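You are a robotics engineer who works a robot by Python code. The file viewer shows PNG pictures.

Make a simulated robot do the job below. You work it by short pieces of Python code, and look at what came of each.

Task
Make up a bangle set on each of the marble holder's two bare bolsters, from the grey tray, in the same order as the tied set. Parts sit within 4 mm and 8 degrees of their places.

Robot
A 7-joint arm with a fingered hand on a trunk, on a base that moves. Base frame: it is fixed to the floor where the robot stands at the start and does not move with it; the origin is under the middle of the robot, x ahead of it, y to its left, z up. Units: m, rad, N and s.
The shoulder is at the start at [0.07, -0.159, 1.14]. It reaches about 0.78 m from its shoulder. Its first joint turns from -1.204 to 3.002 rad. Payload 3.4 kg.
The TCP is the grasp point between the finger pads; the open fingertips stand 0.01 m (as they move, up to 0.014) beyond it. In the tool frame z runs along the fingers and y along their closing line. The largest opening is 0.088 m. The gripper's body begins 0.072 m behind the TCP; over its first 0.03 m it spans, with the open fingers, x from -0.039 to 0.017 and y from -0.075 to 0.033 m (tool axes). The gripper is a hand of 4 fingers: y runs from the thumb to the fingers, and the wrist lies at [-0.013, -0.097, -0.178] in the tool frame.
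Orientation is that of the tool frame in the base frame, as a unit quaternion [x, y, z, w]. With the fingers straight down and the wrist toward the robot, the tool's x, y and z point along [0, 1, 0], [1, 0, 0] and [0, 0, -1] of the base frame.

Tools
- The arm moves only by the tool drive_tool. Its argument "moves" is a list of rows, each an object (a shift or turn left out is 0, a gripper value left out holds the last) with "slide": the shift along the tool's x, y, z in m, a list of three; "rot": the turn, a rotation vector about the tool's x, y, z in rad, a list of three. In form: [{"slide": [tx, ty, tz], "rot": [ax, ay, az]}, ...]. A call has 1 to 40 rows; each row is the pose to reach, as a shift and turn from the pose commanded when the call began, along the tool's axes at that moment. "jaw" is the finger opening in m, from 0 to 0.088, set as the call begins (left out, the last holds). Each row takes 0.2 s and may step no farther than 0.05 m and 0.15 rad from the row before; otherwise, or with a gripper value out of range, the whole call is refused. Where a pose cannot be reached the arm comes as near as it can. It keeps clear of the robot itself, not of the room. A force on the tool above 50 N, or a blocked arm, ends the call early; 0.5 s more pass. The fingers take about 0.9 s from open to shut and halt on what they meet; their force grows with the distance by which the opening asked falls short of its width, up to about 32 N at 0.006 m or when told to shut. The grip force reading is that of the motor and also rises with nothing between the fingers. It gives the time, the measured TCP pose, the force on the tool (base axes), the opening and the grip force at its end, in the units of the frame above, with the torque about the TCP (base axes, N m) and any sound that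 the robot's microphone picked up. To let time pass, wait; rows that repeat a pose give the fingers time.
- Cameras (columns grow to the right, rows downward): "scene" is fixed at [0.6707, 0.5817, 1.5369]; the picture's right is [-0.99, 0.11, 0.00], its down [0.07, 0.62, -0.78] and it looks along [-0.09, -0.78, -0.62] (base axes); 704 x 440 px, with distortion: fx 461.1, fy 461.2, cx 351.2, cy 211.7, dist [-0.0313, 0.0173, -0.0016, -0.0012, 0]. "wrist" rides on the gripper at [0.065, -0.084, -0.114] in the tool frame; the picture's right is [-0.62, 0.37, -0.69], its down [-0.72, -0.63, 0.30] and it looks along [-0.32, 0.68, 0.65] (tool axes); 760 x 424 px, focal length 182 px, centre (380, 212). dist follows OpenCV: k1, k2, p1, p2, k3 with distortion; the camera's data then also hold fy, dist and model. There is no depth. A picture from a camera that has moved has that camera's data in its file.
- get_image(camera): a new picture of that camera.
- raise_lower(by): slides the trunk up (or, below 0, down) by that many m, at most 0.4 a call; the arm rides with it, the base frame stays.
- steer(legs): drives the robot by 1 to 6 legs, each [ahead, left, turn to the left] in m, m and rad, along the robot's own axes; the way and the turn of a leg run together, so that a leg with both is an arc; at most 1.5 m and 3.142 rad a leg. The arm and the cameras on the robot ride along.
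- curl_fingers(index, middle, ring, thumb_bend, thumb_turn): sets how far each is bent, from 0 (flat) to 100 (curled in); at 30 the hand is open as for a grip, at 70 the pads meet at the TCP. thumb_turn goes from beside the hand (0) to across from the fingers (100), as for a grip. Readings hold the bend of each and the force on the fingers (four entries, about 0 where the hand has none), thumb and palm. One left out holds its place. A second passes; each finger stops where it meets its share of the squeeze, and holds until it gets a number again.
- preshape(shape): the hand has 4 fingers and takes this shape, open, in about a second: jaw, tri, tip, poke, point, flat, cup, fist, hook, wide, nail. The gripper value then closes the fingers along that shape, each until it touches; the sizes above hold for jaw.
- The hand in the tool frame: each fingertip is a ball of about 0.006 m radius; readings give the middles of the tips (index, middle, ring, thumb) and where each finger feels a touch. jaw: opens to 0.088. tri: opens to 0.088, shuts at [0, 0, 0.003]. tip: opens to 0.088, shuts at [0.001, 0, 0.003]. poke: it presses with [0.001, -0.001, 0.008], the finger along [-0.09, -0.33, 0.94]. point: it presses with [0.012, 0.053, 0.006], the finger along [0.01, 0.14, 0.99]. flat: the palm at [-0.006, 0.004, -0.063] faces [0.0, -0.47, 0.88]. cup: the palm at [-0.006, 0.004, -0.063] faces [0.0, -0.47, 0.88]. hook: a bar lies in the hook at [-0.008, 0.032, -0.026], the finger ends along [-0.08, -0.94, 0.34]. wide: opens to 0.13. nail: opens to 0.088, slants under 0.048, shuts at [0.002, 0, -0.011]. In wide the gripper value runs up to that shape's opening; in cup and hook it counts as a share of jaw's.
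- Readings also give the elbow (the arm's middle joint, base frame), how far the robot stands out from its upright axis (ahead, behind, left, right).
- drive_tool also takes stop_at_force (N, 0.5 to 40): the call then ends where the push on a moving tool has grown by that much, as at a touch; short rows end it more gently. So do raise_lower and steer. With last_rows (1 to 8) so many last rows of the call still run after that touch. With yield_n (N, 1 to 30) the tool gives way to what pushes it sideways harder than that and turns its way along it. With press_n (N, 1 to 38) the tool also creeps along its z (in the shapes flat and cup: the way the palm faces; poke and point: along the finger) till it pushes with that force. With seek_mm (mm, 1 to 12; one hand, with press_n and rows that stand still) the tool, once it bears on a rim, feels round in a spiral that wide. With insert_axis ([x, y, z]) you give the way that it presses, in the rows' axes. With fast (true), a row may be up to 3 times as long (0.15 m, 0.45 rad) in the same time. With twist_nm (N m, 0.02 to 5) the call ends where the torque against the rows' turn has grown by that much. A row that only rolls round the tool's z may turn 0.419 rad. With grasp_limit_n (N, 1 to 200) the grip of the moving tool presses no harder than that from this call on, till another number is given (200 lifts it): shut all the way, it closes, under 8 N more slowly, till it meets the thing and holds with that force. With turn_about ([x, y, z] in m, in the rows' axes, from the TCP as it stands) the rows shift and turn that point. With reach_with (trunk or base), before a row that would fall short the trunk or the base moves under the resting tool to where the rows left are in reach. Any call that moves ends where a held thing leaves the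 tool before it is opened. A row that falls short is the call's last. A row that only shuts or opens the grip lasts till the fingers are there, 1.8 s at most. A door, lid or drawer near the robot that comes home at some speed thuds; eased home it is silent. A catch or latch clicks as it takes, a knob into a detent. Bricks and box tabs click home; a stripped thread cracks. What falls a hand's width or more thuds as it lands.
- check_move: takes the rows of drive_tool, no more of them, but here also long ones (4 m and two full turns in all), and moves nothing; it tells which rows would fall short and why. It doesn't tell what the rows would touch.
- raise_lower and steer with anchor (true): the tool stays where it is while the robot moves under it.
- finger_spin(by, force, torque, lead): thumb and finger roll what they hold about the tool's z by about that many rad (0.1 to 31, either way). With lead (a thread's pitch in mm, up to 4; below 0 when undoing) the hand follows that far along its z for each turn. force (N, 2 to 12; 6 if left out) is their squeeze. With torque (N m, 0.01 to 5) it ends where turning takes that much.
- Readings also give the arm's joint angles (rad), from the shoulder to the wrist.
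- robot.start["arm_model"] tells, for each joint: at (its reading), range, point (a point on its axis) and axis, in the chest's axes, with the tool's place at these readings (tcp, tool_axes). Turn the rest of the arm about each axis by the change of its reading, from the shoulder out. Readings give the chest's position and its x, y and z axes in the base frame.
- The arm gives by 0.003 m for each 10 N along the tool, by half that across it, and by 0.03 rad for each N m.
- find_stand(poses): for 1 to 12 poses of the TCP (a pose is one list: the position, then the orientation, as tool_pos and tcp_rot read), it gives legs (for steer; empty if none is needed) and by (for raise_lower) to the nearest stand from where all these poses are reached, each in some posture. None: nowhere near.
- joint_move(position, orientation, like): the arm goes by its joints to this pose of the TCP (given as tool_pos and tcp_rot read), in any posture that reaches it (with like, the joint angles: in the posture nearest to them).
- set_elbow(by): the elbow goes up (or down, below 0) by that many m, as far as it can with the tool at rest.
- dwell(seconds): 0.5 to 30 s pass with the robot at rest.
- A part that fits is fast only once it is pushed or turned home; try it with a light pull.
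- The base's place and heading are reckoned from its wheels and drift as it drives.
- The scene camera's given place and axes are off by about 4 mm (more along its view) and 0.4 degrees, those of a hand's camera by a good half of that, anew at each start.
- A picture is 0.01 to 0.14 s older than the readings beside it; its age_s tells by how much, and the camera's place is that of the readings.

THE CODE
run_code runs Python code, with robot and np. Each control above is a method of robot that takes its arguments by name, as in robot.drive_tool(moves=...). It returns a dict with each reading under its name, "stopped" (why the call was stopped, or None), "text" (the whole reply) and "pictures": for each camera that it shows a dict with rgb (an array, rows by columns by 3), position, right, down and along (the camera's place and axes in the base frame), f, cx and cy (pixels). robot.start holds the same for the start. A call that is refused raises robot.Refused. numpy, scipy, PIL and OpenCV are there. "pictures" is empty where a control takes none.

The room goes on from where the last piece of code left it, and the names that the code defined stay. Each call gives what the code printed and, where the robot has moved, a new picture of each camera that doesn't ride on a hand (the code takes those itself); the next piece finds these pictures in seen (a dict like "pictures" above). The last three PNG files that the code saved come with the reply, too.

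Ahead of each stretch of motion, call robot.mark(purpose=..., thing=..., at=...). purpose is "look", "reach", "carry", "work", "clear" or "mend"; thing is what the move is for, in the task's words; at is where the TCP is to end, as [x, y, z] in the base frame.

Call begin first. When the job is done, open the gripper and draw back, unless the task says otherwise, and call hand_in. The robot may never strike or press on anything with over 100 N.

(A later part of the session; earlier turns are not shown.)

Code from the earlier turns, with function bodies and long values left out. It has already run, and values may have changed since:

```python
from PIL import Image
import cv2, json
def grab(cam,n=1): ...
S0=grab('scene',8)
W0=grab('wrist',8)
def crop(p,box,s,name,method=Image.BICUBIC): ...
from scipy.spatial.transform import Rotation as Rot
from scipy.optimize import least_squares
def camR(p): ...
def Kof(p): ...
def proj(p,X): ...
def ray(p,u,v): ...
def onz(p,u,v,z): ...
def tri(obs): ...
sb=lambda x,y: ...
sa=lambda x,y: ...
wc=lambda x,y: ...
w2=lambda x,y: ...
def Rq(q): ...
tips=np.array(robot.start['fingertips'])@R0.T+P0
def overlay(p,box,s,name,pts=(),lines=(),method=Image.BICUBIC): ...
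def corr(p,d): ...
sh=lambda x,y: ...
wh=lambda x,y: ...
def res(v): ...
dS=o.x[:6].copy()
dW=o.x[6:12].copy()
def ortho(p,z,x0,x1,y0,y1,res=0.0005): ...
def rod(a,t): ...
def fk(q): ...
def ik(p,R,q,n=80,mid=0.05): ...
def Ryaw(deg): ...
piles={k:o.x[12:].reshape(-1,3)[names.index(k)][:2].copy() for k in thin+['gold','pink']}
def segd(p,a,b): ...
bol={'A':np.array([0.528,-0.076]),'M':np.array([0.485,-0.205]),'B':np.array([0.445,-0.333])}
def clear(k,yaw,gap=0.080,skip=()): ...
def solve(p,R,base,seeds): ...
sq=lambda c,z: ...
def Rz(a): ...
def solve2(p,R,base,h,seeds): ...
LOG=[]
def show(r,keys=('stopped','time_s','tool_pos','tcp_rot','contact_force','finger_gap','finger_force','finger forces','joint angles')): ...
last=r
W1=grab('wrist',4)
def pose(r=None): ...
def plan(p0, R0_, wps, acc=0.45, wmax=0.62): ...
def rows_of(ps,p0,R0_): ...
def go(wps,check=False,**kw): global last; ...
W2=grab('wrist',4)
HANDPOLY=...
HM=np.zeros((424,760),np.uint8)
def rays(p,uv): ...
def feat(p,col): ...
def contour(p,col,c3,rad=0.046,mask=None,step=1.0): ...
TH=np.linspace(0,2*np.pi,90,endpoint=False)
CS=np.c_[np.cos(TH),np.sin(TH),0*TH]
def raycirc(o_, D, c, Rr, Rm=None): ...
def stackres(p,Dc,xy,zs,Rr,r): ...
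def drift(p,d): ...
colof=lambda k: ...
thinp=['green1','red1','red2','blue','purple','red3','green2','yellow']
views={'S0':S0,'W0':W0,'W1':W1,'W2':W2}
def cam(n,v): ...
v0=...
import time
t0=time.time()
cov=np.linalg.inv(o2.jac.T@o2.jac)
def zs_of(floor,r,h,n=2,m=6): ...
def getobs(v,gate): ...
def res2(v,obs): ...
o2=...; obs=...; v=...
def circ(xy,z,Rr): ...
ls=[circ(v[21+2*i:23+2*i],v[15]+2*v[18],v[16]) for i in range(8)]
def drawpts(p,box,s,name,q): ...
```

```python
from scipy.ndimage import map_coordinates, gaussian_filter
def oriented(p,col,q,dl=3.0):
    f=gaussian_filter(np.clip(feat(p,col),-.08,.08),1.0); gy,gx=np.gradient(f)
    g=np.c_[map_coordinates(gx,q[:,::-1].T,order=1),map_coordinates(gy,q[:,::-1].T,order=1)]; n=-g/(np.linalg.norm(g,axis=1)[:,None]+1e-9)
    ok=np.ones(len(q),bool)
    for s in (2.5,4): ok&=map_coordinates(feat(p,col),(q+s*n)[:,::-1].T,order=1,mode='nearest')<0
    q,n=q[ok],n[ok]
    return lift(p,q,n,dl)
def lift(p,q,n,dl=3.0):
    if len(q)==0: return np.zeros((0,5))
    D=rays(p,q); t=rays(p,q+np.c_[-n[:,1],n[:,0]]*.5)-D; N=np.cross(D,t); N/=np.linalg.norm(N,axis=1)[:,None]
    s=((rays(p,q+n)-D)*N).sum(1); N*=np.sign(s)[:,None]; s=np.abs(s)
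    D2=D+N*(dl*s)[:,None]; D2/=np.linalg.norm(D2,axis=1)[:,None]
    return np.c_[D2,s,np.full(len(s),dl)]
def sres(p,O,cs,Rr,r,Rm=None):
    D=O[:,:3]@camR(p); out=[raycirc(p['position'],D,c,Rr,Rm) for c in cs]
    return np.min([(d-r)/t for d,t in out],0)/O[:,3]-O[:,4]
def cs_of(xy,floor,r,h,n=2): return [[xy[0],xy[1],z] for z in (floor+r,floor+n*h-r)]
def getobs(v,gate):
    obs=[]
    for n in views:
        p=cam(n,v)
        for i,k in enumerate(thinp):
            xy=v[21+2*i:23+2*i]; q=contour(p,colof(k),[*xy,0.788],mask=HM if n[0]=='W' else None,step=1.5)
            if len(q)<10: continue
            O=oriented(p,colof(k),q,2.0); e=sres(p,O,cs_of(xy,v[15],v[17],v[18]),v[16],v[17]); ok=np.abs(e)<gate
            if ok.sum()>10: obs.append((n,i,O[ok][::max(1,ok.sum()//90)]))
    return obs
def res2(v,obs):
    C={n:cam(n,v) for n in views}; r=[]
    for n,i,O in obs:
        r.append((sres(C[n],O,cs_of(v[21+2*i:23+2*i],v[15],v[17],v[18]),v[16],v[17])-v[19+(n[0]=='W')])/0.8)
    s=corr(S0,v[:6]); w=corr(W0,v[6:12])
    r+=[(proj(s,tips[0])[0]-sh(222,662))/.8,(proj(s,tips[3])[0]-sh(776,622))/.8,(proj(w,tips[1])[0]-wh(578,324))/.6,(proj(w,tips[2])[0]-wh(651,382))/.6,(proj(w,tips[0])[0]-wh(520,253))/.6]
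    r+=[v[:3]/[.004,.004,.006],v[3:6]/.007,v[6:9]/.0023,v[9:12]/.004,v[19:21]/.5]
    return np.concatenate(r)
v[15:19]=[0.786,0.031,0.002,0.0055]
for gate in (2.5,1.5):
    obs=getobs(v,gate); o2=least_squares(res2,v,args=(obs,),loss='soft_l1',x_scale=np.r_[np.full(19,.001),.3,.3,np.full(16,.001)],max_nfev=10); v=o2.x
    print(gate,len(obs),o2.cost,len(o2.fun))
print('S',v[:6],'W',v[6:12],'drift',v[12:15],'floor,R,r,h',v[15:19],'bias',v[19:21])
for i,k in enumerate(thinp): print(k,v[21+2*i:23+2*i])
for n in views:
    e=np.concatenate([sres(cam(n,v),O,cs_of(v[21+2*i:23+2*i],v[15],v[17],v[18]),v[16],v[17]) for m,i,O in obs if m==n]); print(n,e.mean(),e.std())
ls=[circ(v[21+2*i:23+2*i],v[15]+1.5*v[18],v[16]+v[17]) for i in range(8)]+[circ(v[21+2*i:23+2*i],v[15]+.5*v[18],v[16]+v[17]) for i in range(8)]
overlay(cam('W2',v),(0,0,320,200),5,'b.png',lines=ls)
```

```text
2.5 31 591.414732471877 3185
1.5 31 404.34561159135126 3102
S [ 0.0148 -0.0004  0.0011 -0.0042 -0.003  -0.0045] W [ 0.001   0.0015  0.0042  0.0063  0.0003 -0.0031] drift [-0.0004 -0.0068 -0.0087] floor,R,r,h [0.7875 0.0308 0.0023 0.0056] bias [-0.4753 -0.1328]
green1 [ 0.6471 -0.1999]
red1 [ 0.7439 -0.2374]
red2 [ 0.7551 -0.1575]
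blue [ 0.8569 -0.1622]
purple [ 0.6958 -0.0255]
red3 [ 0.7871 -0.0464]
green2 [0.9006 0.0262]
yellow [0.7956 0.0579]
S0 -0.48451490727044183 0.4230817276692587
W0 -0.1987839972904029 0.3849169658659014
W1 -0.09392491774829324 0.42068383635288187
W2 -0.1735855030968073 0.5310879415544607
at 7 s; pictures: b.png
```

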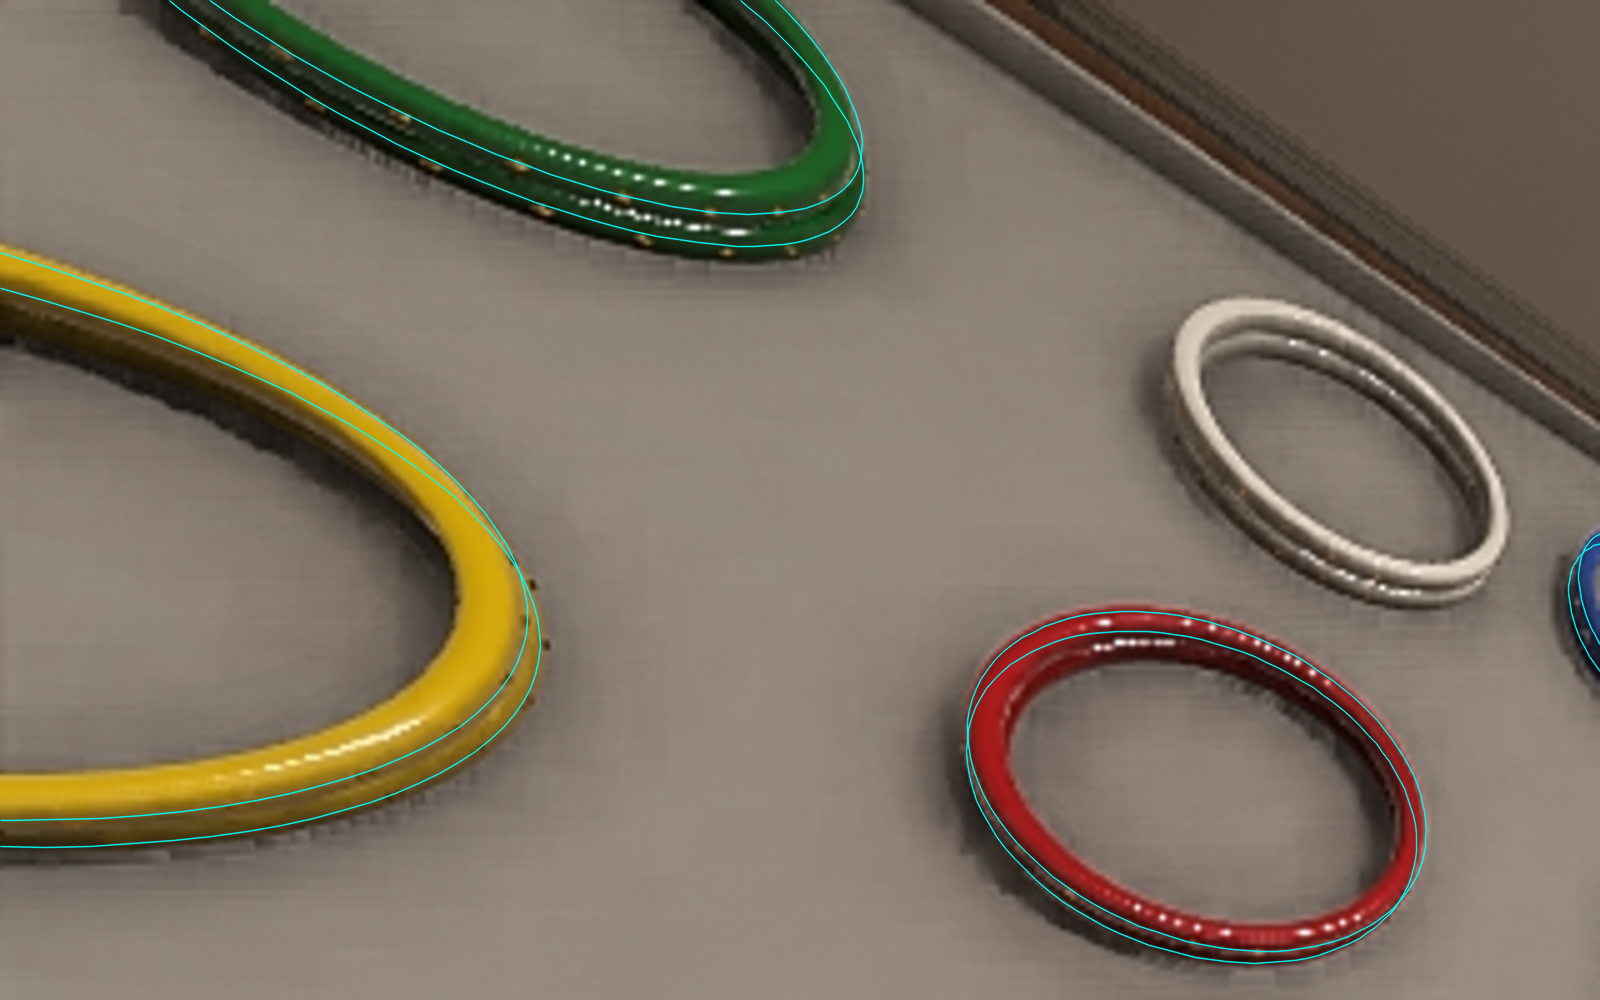

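```python
def fitpile(col,xy0,cams,floor,h0,R0=0.031,r0=0.0023,n=2,fixshape=False):
    x=np.r_[xy0,floor,R0,r0,h0]
    for gate in (4,2,1.3):
        ob=[]
        for p in cams:
            isw=p['f']<300
            q=contour(p,col,[*x[:2],x[2]+.008],mask=HM if isw else None)
            if len(q)<10: continue
            O=oriented(p,col,q,2.0); e=sres(p,O,cs_of(x[:2],x[2],x[4],x[5],n),x[3],x[4]); ok=np.abs(e)<gate
            if ok.sum()>8: ob.append((p,O[ok]))
        f=lambda x:np.concatenate([sres(p,O,cs_of(x[:2],x[2],x[4],x[5],n),x[3],x[4])/.6 for p,O in ob]+[(x[3:]-[R0,r0,h0])/(0.00002 if fixshape else 0.001)])
        oo=least_squares(f,x,loss='soft_l1',x_scale=.001); x=oo.x
    return x,np.std(oo.fun)*.6,[len(O) for p,O in ob]
cams=[cam(n,v) for n in views]
xg=fitpile('gold',piles['gold']+[-.003,-.008],cams,0.786,0.012); print('gold',xg)
print('gold W2',fitpile('gold',xg[0][:2],cams[3:],0.786,0.012))
xp=fitpile('pink',piles['pink']+[-.003,-.008],cams,0.786,0.010); print('pink',xp)
x=xg[0]; ls=[circ(x[:2],x[2]+2*x[5],x[3]),circ(x[:2],x[2]+x[5],x[3]+x[4]),circ(x[:2],x[2],x[3]+x[4])]
x=xp[0]; ls+=[circ(x[:2],x[2]+2*x[5],x[3]),circ(x[:2],x[2]+x[5],x[3]+x[4]),circ(x[:2],x[2],x[3]+x[4])]
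overlay(cams[3],(285,120,420,315),6,'a.png',lines=ls)
# bolsters: capsule outlines
def capsule_obs(p,xy,zb,zc,rad,rng=5,mask=None,thr=25):
    o_=p['position']; u=np.array([xy[0]-o_[0],xy[1]-o_[1],0]); dist=np.linalg.norm(u); u/=dist; w=np.array([-u[1],u[0],0]); P=[];N=[]
    s=rad/dist
    if s<1:
        for sg in(1,-1):
            nn=sg*w*np.sqrt(1-s*s)-u*s
            for z in np.linspace(zb+.004,zc,25): P.append([xy[0],xy[1],z]+nn*rad); N.append(nn)
    c=np.array([*xy,zc]); d=c-o_; L=np.linalg.norm(d); d/=L; e2=np.cross(w,d); s=rad/L
    for a in np.linspace(0,2*np.pi,90,endpoint=False):
        nn=(np.cos(a)*w+np.sin(a)*e2)*np.sqrt(1-s*s)-d*s
        if nn[2]>0: P.append(c+nn*rad); N.append(nn)
    P=np.array(P);N=np.array(N); ok=(P-o_)@p['along']>0.02; P,N=P[ok],N[ok]
    if len(P)==0: return np.zeros((0,5)),np.zeros((0,2))
    q=proj(p,P); T=np.cross(N,P-o_); T/=np.linalg.norm(T,axis=1)[:,None]; t=proj(p,P+T*.0005)-q; n=np.c_[-t[:,1],t[:,0]]; n/=np.linalg.norm(n,axis=1)[:,None]
    n*=np.sign(((proj(p,P+N*.001)-q)*n).sum(1))[:,None]
    g=p['rgb'].astype(float).max(2); H,W=g.shape; ss=np.arange(-rng,rng+.01,.25); Q=[];NN=[]
    for a,b in zip(q,n):
        if not(rng<a[0]<W-rng-1 and rng<a[1]<H-rng-1): continue
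        if mask is not None and mask[int(a[1]),int(a[0])]: continue
        pr=map_coordinates(g,(a+ss[:,None]*b)[:,::-1].T,order=1); lo=pr[:4].mean()
        if lo>85: continue
        dd=pr[4:]-pr[:-4]; i=dd.argmax()
        if dd[i]<thr*.6 or i<2 or i>len(dd)-3: continue
        j=slice(max(0,i-3),i+4); wv=np.maximum(dd[j],0); Q.append(a+b*((ss[2:-2][j]*wv).sum()/wv.sum())); NN.append(b)
    if not Q: return np.zeros((0,5)),np.zeros((0,2))
    return lift(p,np.array(Q),np.array(NN),2.0),np.array(Q)
def capres(p,O,xy,zb,zc,rad):
    D=O[:,:3]@camR(p); a=np.array([*xy,0])-p['position']; t0_=D@a
    z=np.clip((t0_*D[:,2]-a[2])/(1-D[:,2]**2),zb,zc); Q=a+z[:,None]*[0,0,1]; t=(Q*D).sum(1); d=np.linalg.norm(Q-t[:,None]*D,axis=1)
    return (d-rad)/t/O[:,3]-O[:,4]
def fitbol(xy0,cams,zc=0.895,rad=0.026,rngs=(6,4,3)):
    x=np.r_[xy0,zc,rad]
    for rng in rngs:
        ob=[(p,capsule_obs(p,x[:2],0.808,x[2],x[3],rng,HM if p['f']<300 else None)[0]) for p in cams]; ob=[(p,O) for p,O in ob if len(O)>5]
        oo=least_squares(lambda x:np.concatenate([capres(p,O,x[:2],0.8,x[2],x[3])/.5 for p,O in ob]),x,loss='cauchy',x_scale=.001); x=oo.x
    return x,np.median(np.abs(oo.fun))*.5,[len(O) for p,O in ob]
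for k in 'AMB': print(k,fitbol(bol[k]+[-.002,-.006],cams))
```

```text
gold (array([ 0.6718, -0.1096,  0.786 ,  0.0309,  0.0022,  0.0115]), np.float64(0.5397993083216835), [139, 147, 193, 199])
gold W2 (array([ 0.6715, -0.1082,  0.7867,  0.0313,  0.0006,  0.0111]), np.float64(0.5267345019603556), [218])
pink (array([ 0.8436, -0.2668,  0.7863,  0.0312,  0.0029,  0.0111]), np.float64(0.4829422716209172), [124, 95, 105, 131])
A (array([ 0.5204, -0.0807,  0.8918,  0.0267]), np.float64(0.29504700857670974), [85, 59, 98])
M (array([ 0.4803, -0.2103,  0.8917,  0.0273]), np.float64(0.5684344326594362), [43, 68, 72, 6])
B (array([ 0.4408, -0.3383,  0.8924,  0.0265]), np.float64(0.21806542098598936), [65, 98, 102, 12])
at 7 s; pictures: a.png
```

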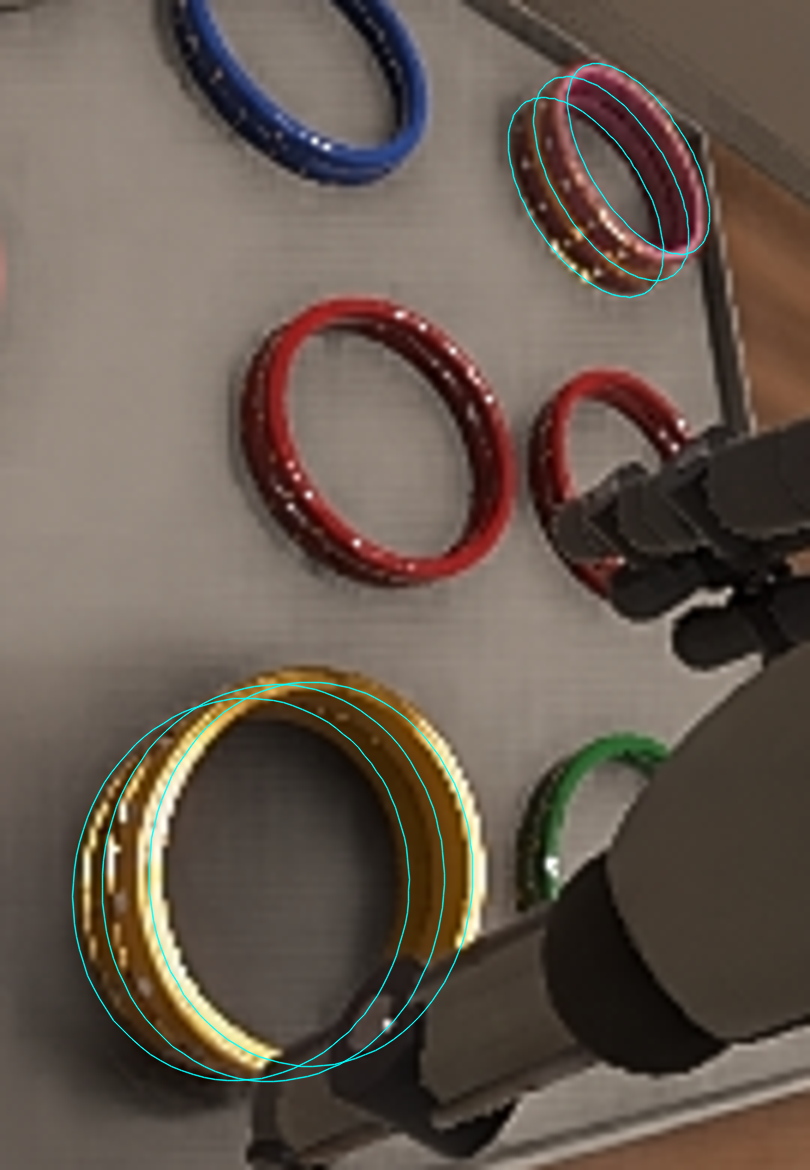

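```python
def tcp_for(c,R,off): return np.array(c,float)-R@np.array(off,float)
R=Ryaw(-52); tgt=tcp_for([0.6717,-0.1094,0.8035],R,[-0.0045,0,0.004])
robot.mark(purpose='reach',thing='top gold bangle',at=list(tgt))
go([(tgt+[0,0,0.025],R,0.10,0.01),(tgt,R,0.05,0)])
W3=grab('wrist',4); S3=grab('scene',4); L3=last; print(last['fingertips'])
Image.fromarray(W3['rgb']).resize((1520,848),Image.BICUBIC).save('a.png')
x=xg[0]; ls=[circ(x[:2],x[2]+2*x[5],x[3]),circ(x[:2],x[2]+x[5],x[3]+x[4]),circ(x[:2],x[2],x[3]+x[4])]+[circ(v[21+2*i:23+2*i],v[15]+1.5*v[18],v[16]+v[17]) for i in range(8)]
overlay(corr(W3,v[6:12]),(240,130,460,340),6,'b.png',lines=ls)
```

```text
t 8.4 rows 5 stop None pos [ 0.6741 -0.1083  0.8068] err mm [-1.1 -1.7 -0.7] rot err [0.0031 0.0032 0.003 ] F [-0.4, 0.1, -0.3] gap 0.081 ff [0.1, 0.0, 0.0, 0.1, 0.0, 0.0] elb [0.4145, -0.1742, 1.1598] []
[[0.0054, 0.0457, 0.0032], [-0.0095, 0.0472, 0.003], [-0.0231, 0.0467, -0.0004], [-0.0006, -0.0473, 0.0021]]
at 8 s; pictures: scene, a.png, b.png
```

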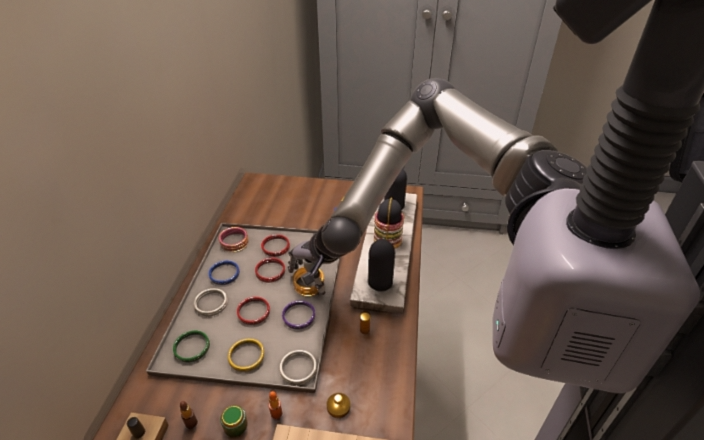

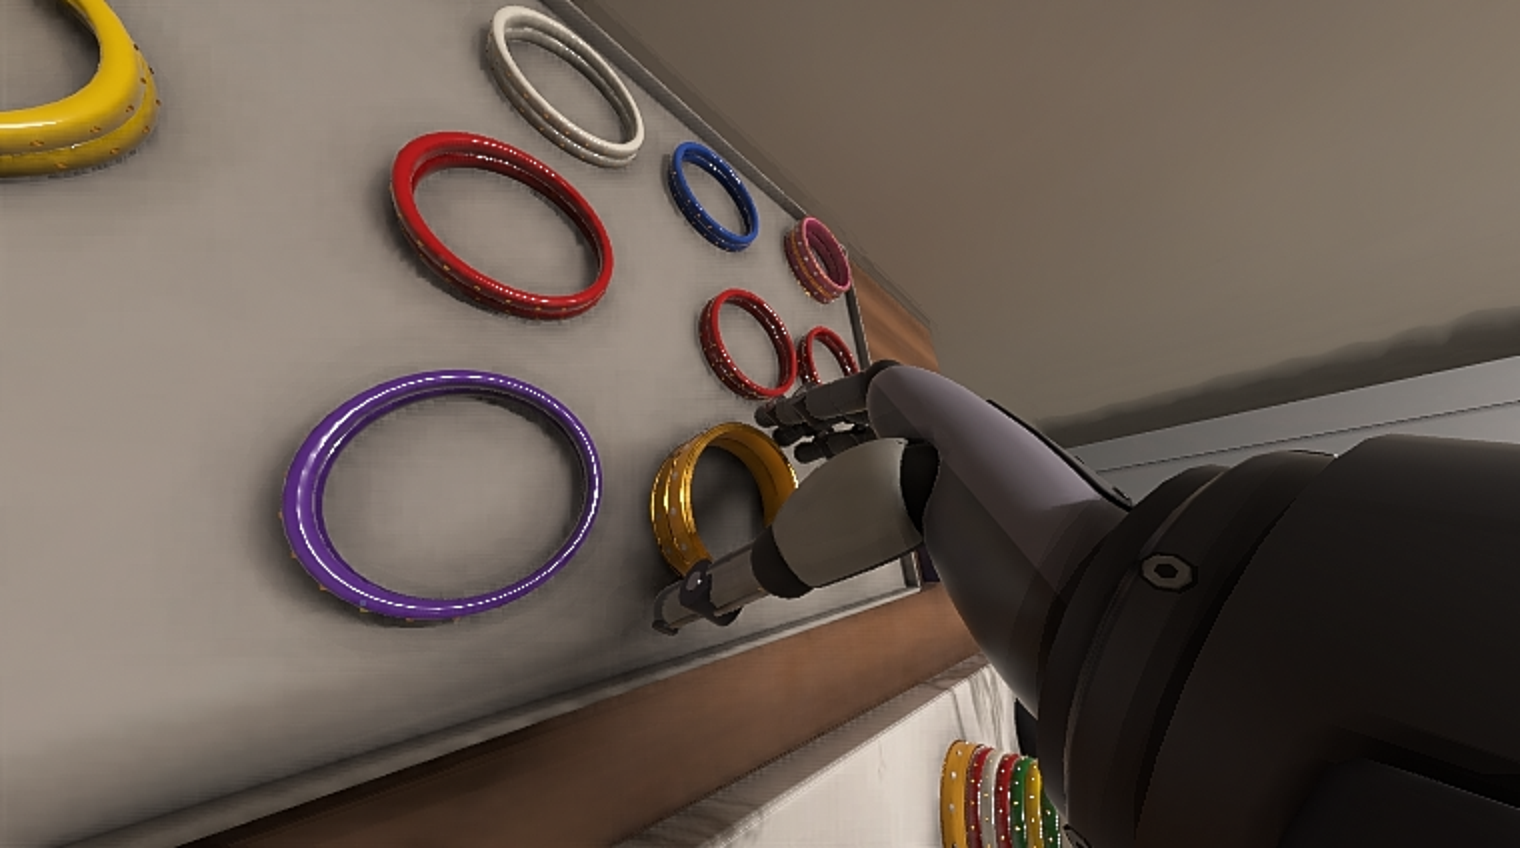

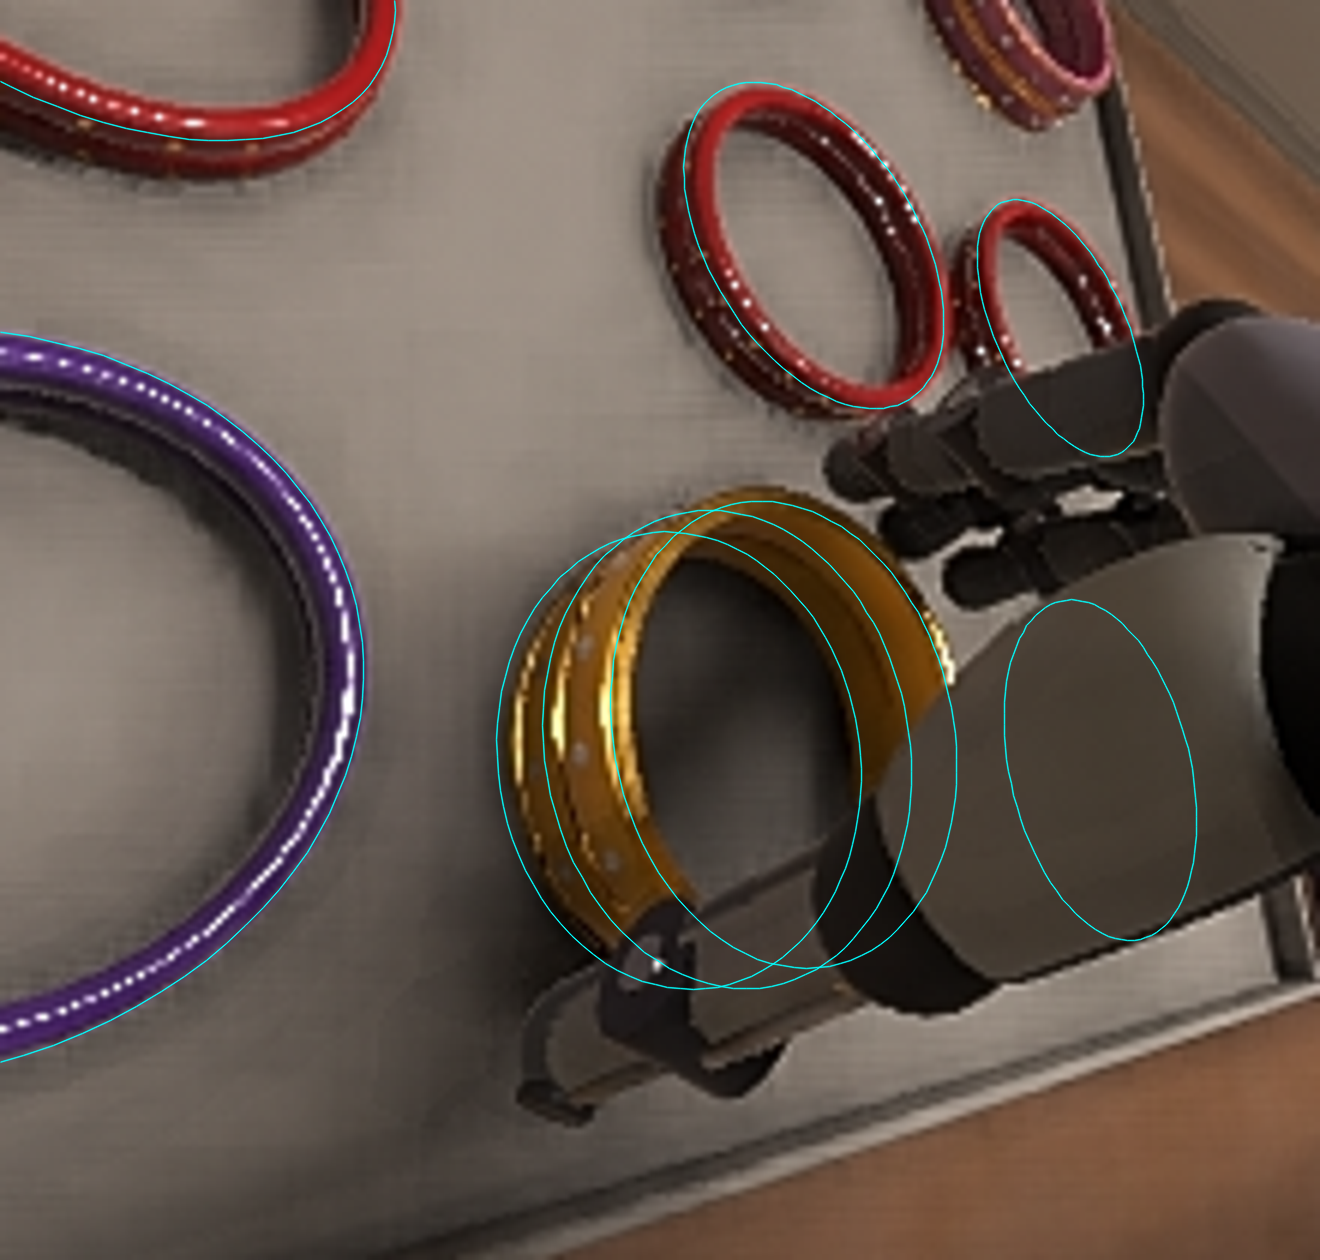

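```python
pM,RM=pose()
CMD=[pM-np.array([0.0012,0.0004,0]),Rot.from_rotvec([-0.002,-0.003,-0.003]).as_matrix()@RM]
def report(tp,tR,n):
    p,R=pose()
    print('t',last['time_s'],'rows',n,'stop',last['stopped'],'pos',p,'err mm',((p-tp)*1000).round(1),'rot',Rot.from_matrix(R@tR.T).as_rotvec().round(4),'F',last['contact_force'],'gap',last['finger_gap'],'ff',last['finger forces'],[ (k,last[k]) for k in last if k not in KEYS])
KEYS=set(last.keys())
def go(wps,check=False,pre=0,post=0,acc=0.45,**kw):
    global last
    p0,R0_=CMD; ps=[(p0,R0_)]*pre+(plan(p0,R0_,wps,acc=acc) if wps else []); ps+=[ps[-1]]*post; rows=rows_of(ps,p0,R0_)
    if check: print(len(rows),robot.check_move(moves=rows)['text']); return
    b=pose()[0]-p0
    last=robot.drive_tool(moves=rows,**kw); LOG.append({k:v for k,v in last.items() if k!='pictures'})
    if last['stopped']: print('STOPPED',last['text']); CMD[:]=[pose()[0]-b,pose()[1]]
    else: CMD[:]=[np.array(ps[-1][0]),ps[-1][1]]
    LOG[-1]['cmd']=(CMD[0].copy(),CMD[1].copy())
    report(*ps[-1],len(rows)); return last
go([],pre=1,jaw=0.0,grasp_limit_n=5)
print(last['text'])
W4=grab('wrist',4); L4=last
crop(W4,(300,180,440,330),9,'a.png')
```

```text
t 10.0 rows 1 stop None pos [ 0.6742 -0.1083  0.8069] err mm [1.3 0.4 0.1] rot [0.0001 0.0023 0.003 ] F [0.1, 0.3, -0.2] gap 0.0673 ff [0.1, 3.6, 0.3, 0.0, 3.8, 0.1] [('mean force', [-0.07, 0.02, 0.07]), ('touch', [None, [-0.0099, 0.0346, 0.0025], [-0.0197, 0.0322, -0.0003], [0.0007, -0.0296, 0.0029]])]
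time_s: 10.0
tool_pos: [0.6742, -0.1083, 0.8069]
tcp_rot: [0.945, 0.327, -0.001, -0.001]
contact_force: [0.1, 0.3, -0.2]
mean force: [-0.07, 0.02, 0.07]
torque: [0.01, -0.01, 0.01]
finger_gap: 0.0673
finger_force: 5.1
shape: jaw
bend: [36.0, 40.0, 42.0, 42.0, 99.0]
finger forces: [0.1, 3.6, 0.3, 0.0, 3.8, 0.1]
fingertips: [[0.0051, 0.0413, 0.0049], [-0.0103, 0.0394, 0.003], [-0.0233, 0.0376, -0.0003], [-0.0001, -0.0353, 0.0029]]
touch: [-, [-0.0099, 0.0346, 0.0025], [-0.0197, 0.0322, -0.0003], [0.0007, -0.0296, 0.0029]]
joint angles: [1.791, 0.911, 0.754, 2.018, -2.466, -1.121, 2.039]
elbow: [0.4145, -0.1742, 1.1598]
joints allow a turn about the tool's z of: [1.571, -4.363]
trunk travel left (down, up): [-0.763, 0.077]
robot x, y, heading: [0.3071, 0.2584, -0.358]
stands out: [0.527, 0.26, 0.26, 0.446]
chest position: [0.3061, 0.2583, 1.1427]
chest axes: [[0.936, -0.3521, -0.0006], [0.3521, 0.936, 0.0014], [0.0001, -0.0015, 1.0]]
at 10 s; pictures: scene, a.png
```

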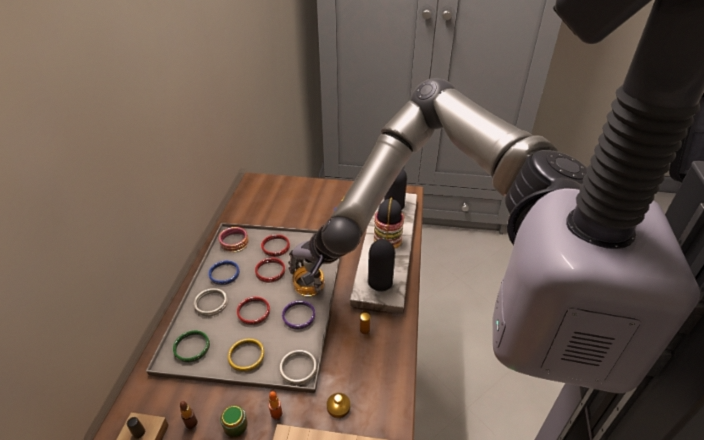

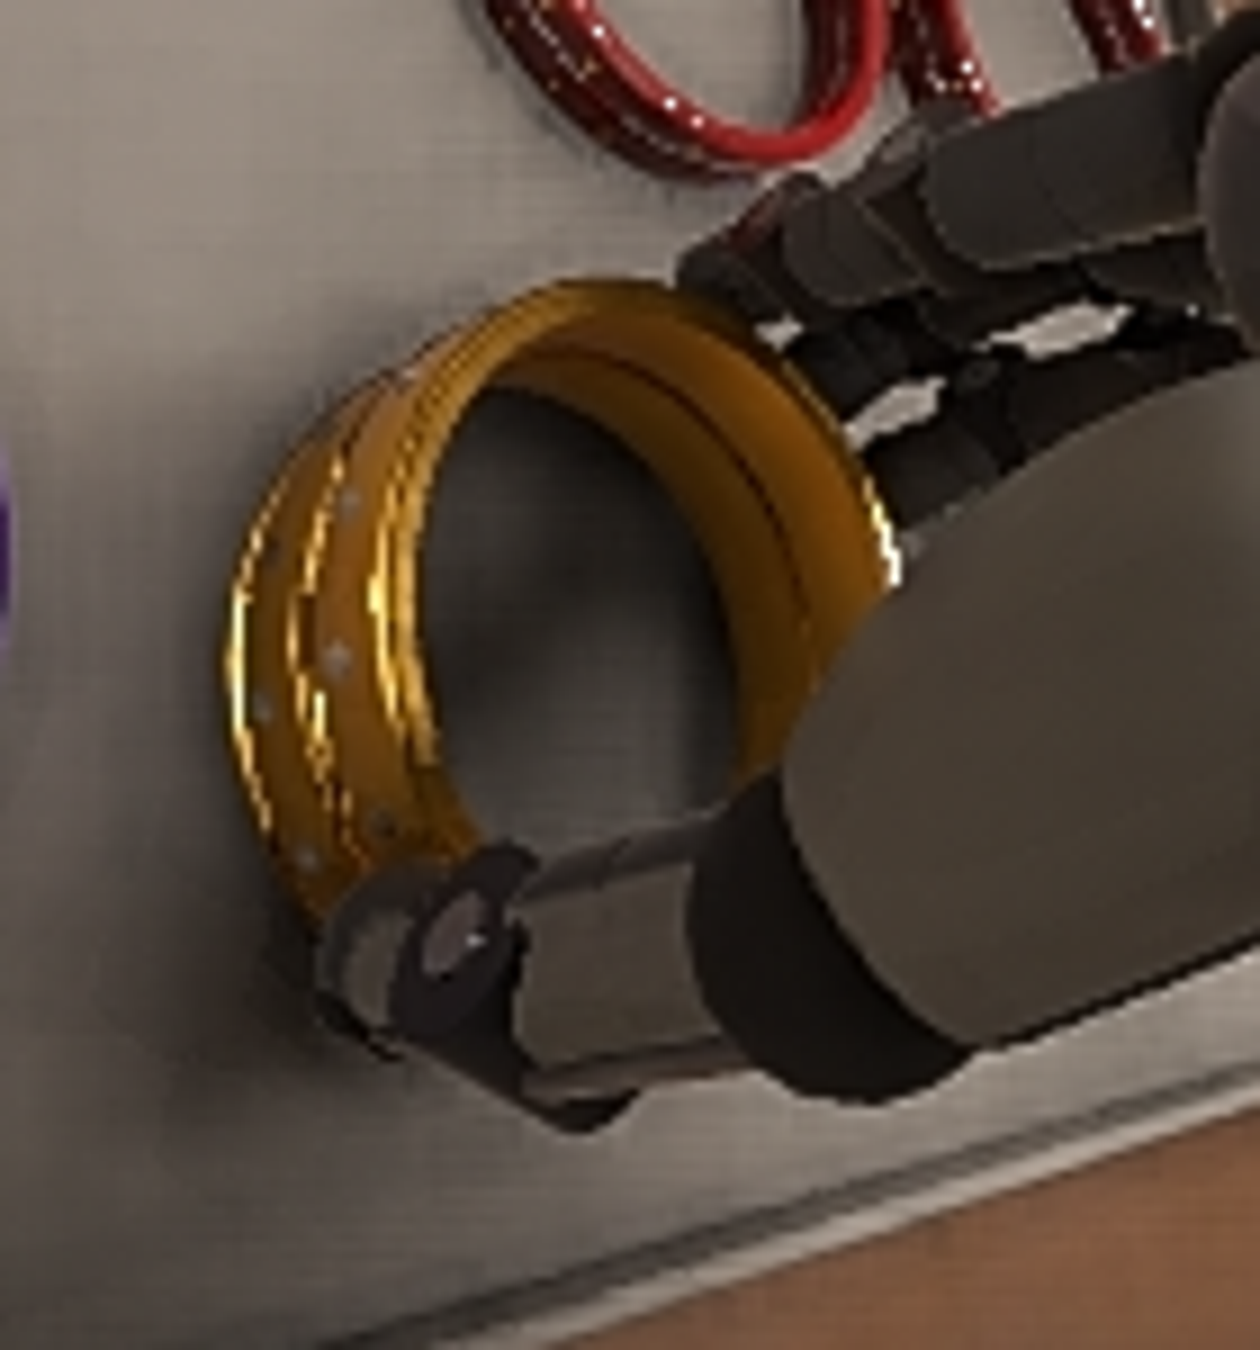

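```python
robot.mark(purpose='carry',thing='gold bangle to the right bare bolster',at=[0.444,-0.338,0.94])
go([(CMD[0]+[0,0,0.012],CMD[1],0.04,0.005),(CMD[0]+[0,0,0.06],CMD[1],0.12,0)])
print(last['fingertips'])
W5=grab('wrist',4); L5=last
crop(W5,(280,180,440,330),8,'a.png')
```

```text
t 11.6 rows 5 stop None pos [ 0.6765 -0.1058  0.8668] err mm [3.6 2.9 0. ] rot [-0.0018  0.0017 -0.0014] F [-0.8, 0.2, -0.4] gap 0.067 ff [0.0, 3.7, 0.5, 0.0, 4.1, 0.0] [('touch', [None, [-0.0098, 0.0354, 0.0025], [-0.0199, 0.0325, -0.0001], [-0.0001, -0.0302, 0.0028]])]
[[0.0049, 0.0421, 0.0037], [-0.0103, 0.0394, 0.003], [-0.0233, 0.0376, -0.0003], [-0.0001, -0.0353, 0.0029]]
at 12 s; pictures: scene, a.png
```

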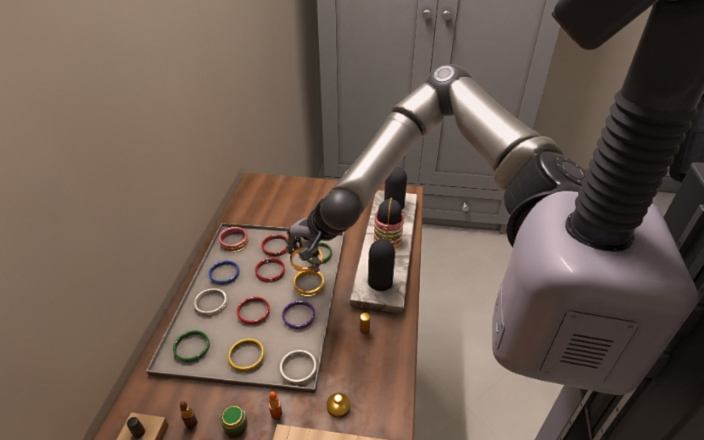

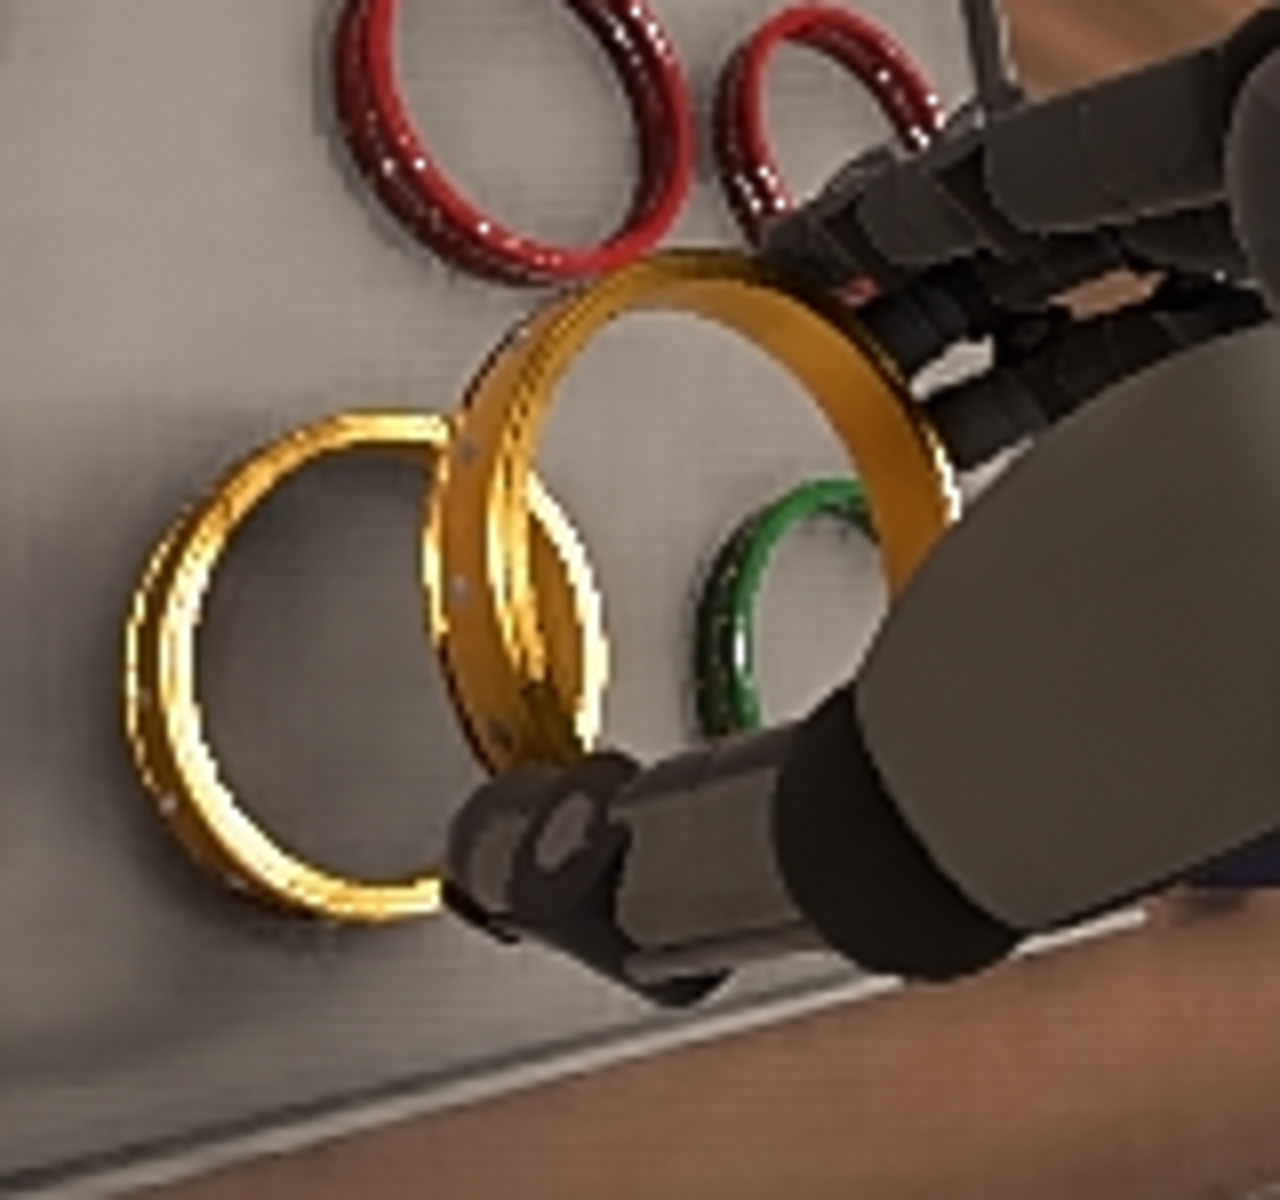

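```python
BOL={'A':np.array([0.5204,-0.0807]),'B':np.array([0.4408,-0.3383])}
RB=Ryaw(-35); off=np.array([-0.005,0.0025,0.003])
tgt=tcp_for([*BOL['B'],0.923],RB,off)-[0.001,0,0]
WP=[([*CMD[0][:2]+[-0.02,-0.03],0.955],CMD[1],0.2,0.05),([*tgt[:2],0.955],RB,0.22,0.02),(tgt,RB,0.07,0)]
go(WP,check=True)
go(WP)
print(last['fingertips'],last['joint angles'],last['chest position'])
W6=grab('wrist',4); S6=grab('scene',4); L6=last
Image.fromarray(W6['rgb']).resize((1520,848),Image.BICUBIC).save('a.png')
crop(W6,(280,180,440,330),8,'b.png')
crop(S6,(350,110,450,230),10,'c.png')
```

```text
12 every row is in reach
fingertips at the last pose, as now bent (base frame): [[0.479, -0.35, 0.924], [0.468, -0.361, 0.925], [0.458, -0.37, 0.928], [0.413, -0.31, 0.924]]
t 15.2 rows 12 stop None pos [ 0.4428 -0.3299  0.9272] err mm [2.2 2.9 1.2] rot [-0.0045 -0.0001 -0.0022] F [0.1, -0.4, -1.1] gap 0.0661 ff [0.1, 3.5, 0.1, 0.0, 3.7, 0.0] [('touch', [None, [-0.0085, 0.035, 0.0031], None, [0.0001, -0.0299, 0.0023]])]
[[0.0049, 0.0421, 0.0037], [-0.0086, 0.0387, 0.0038], [-0.0233, 0.0376, -0.0003], [0.0002, -0.0355, 0.0035]] [2.286, 2.206, 1.115, 1.93, -1.927, -1.194, 0.03] [0.3039, 0.2588, 1.1403]
at 15 s; pictures: scene, a.png, b.png, c.png
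```

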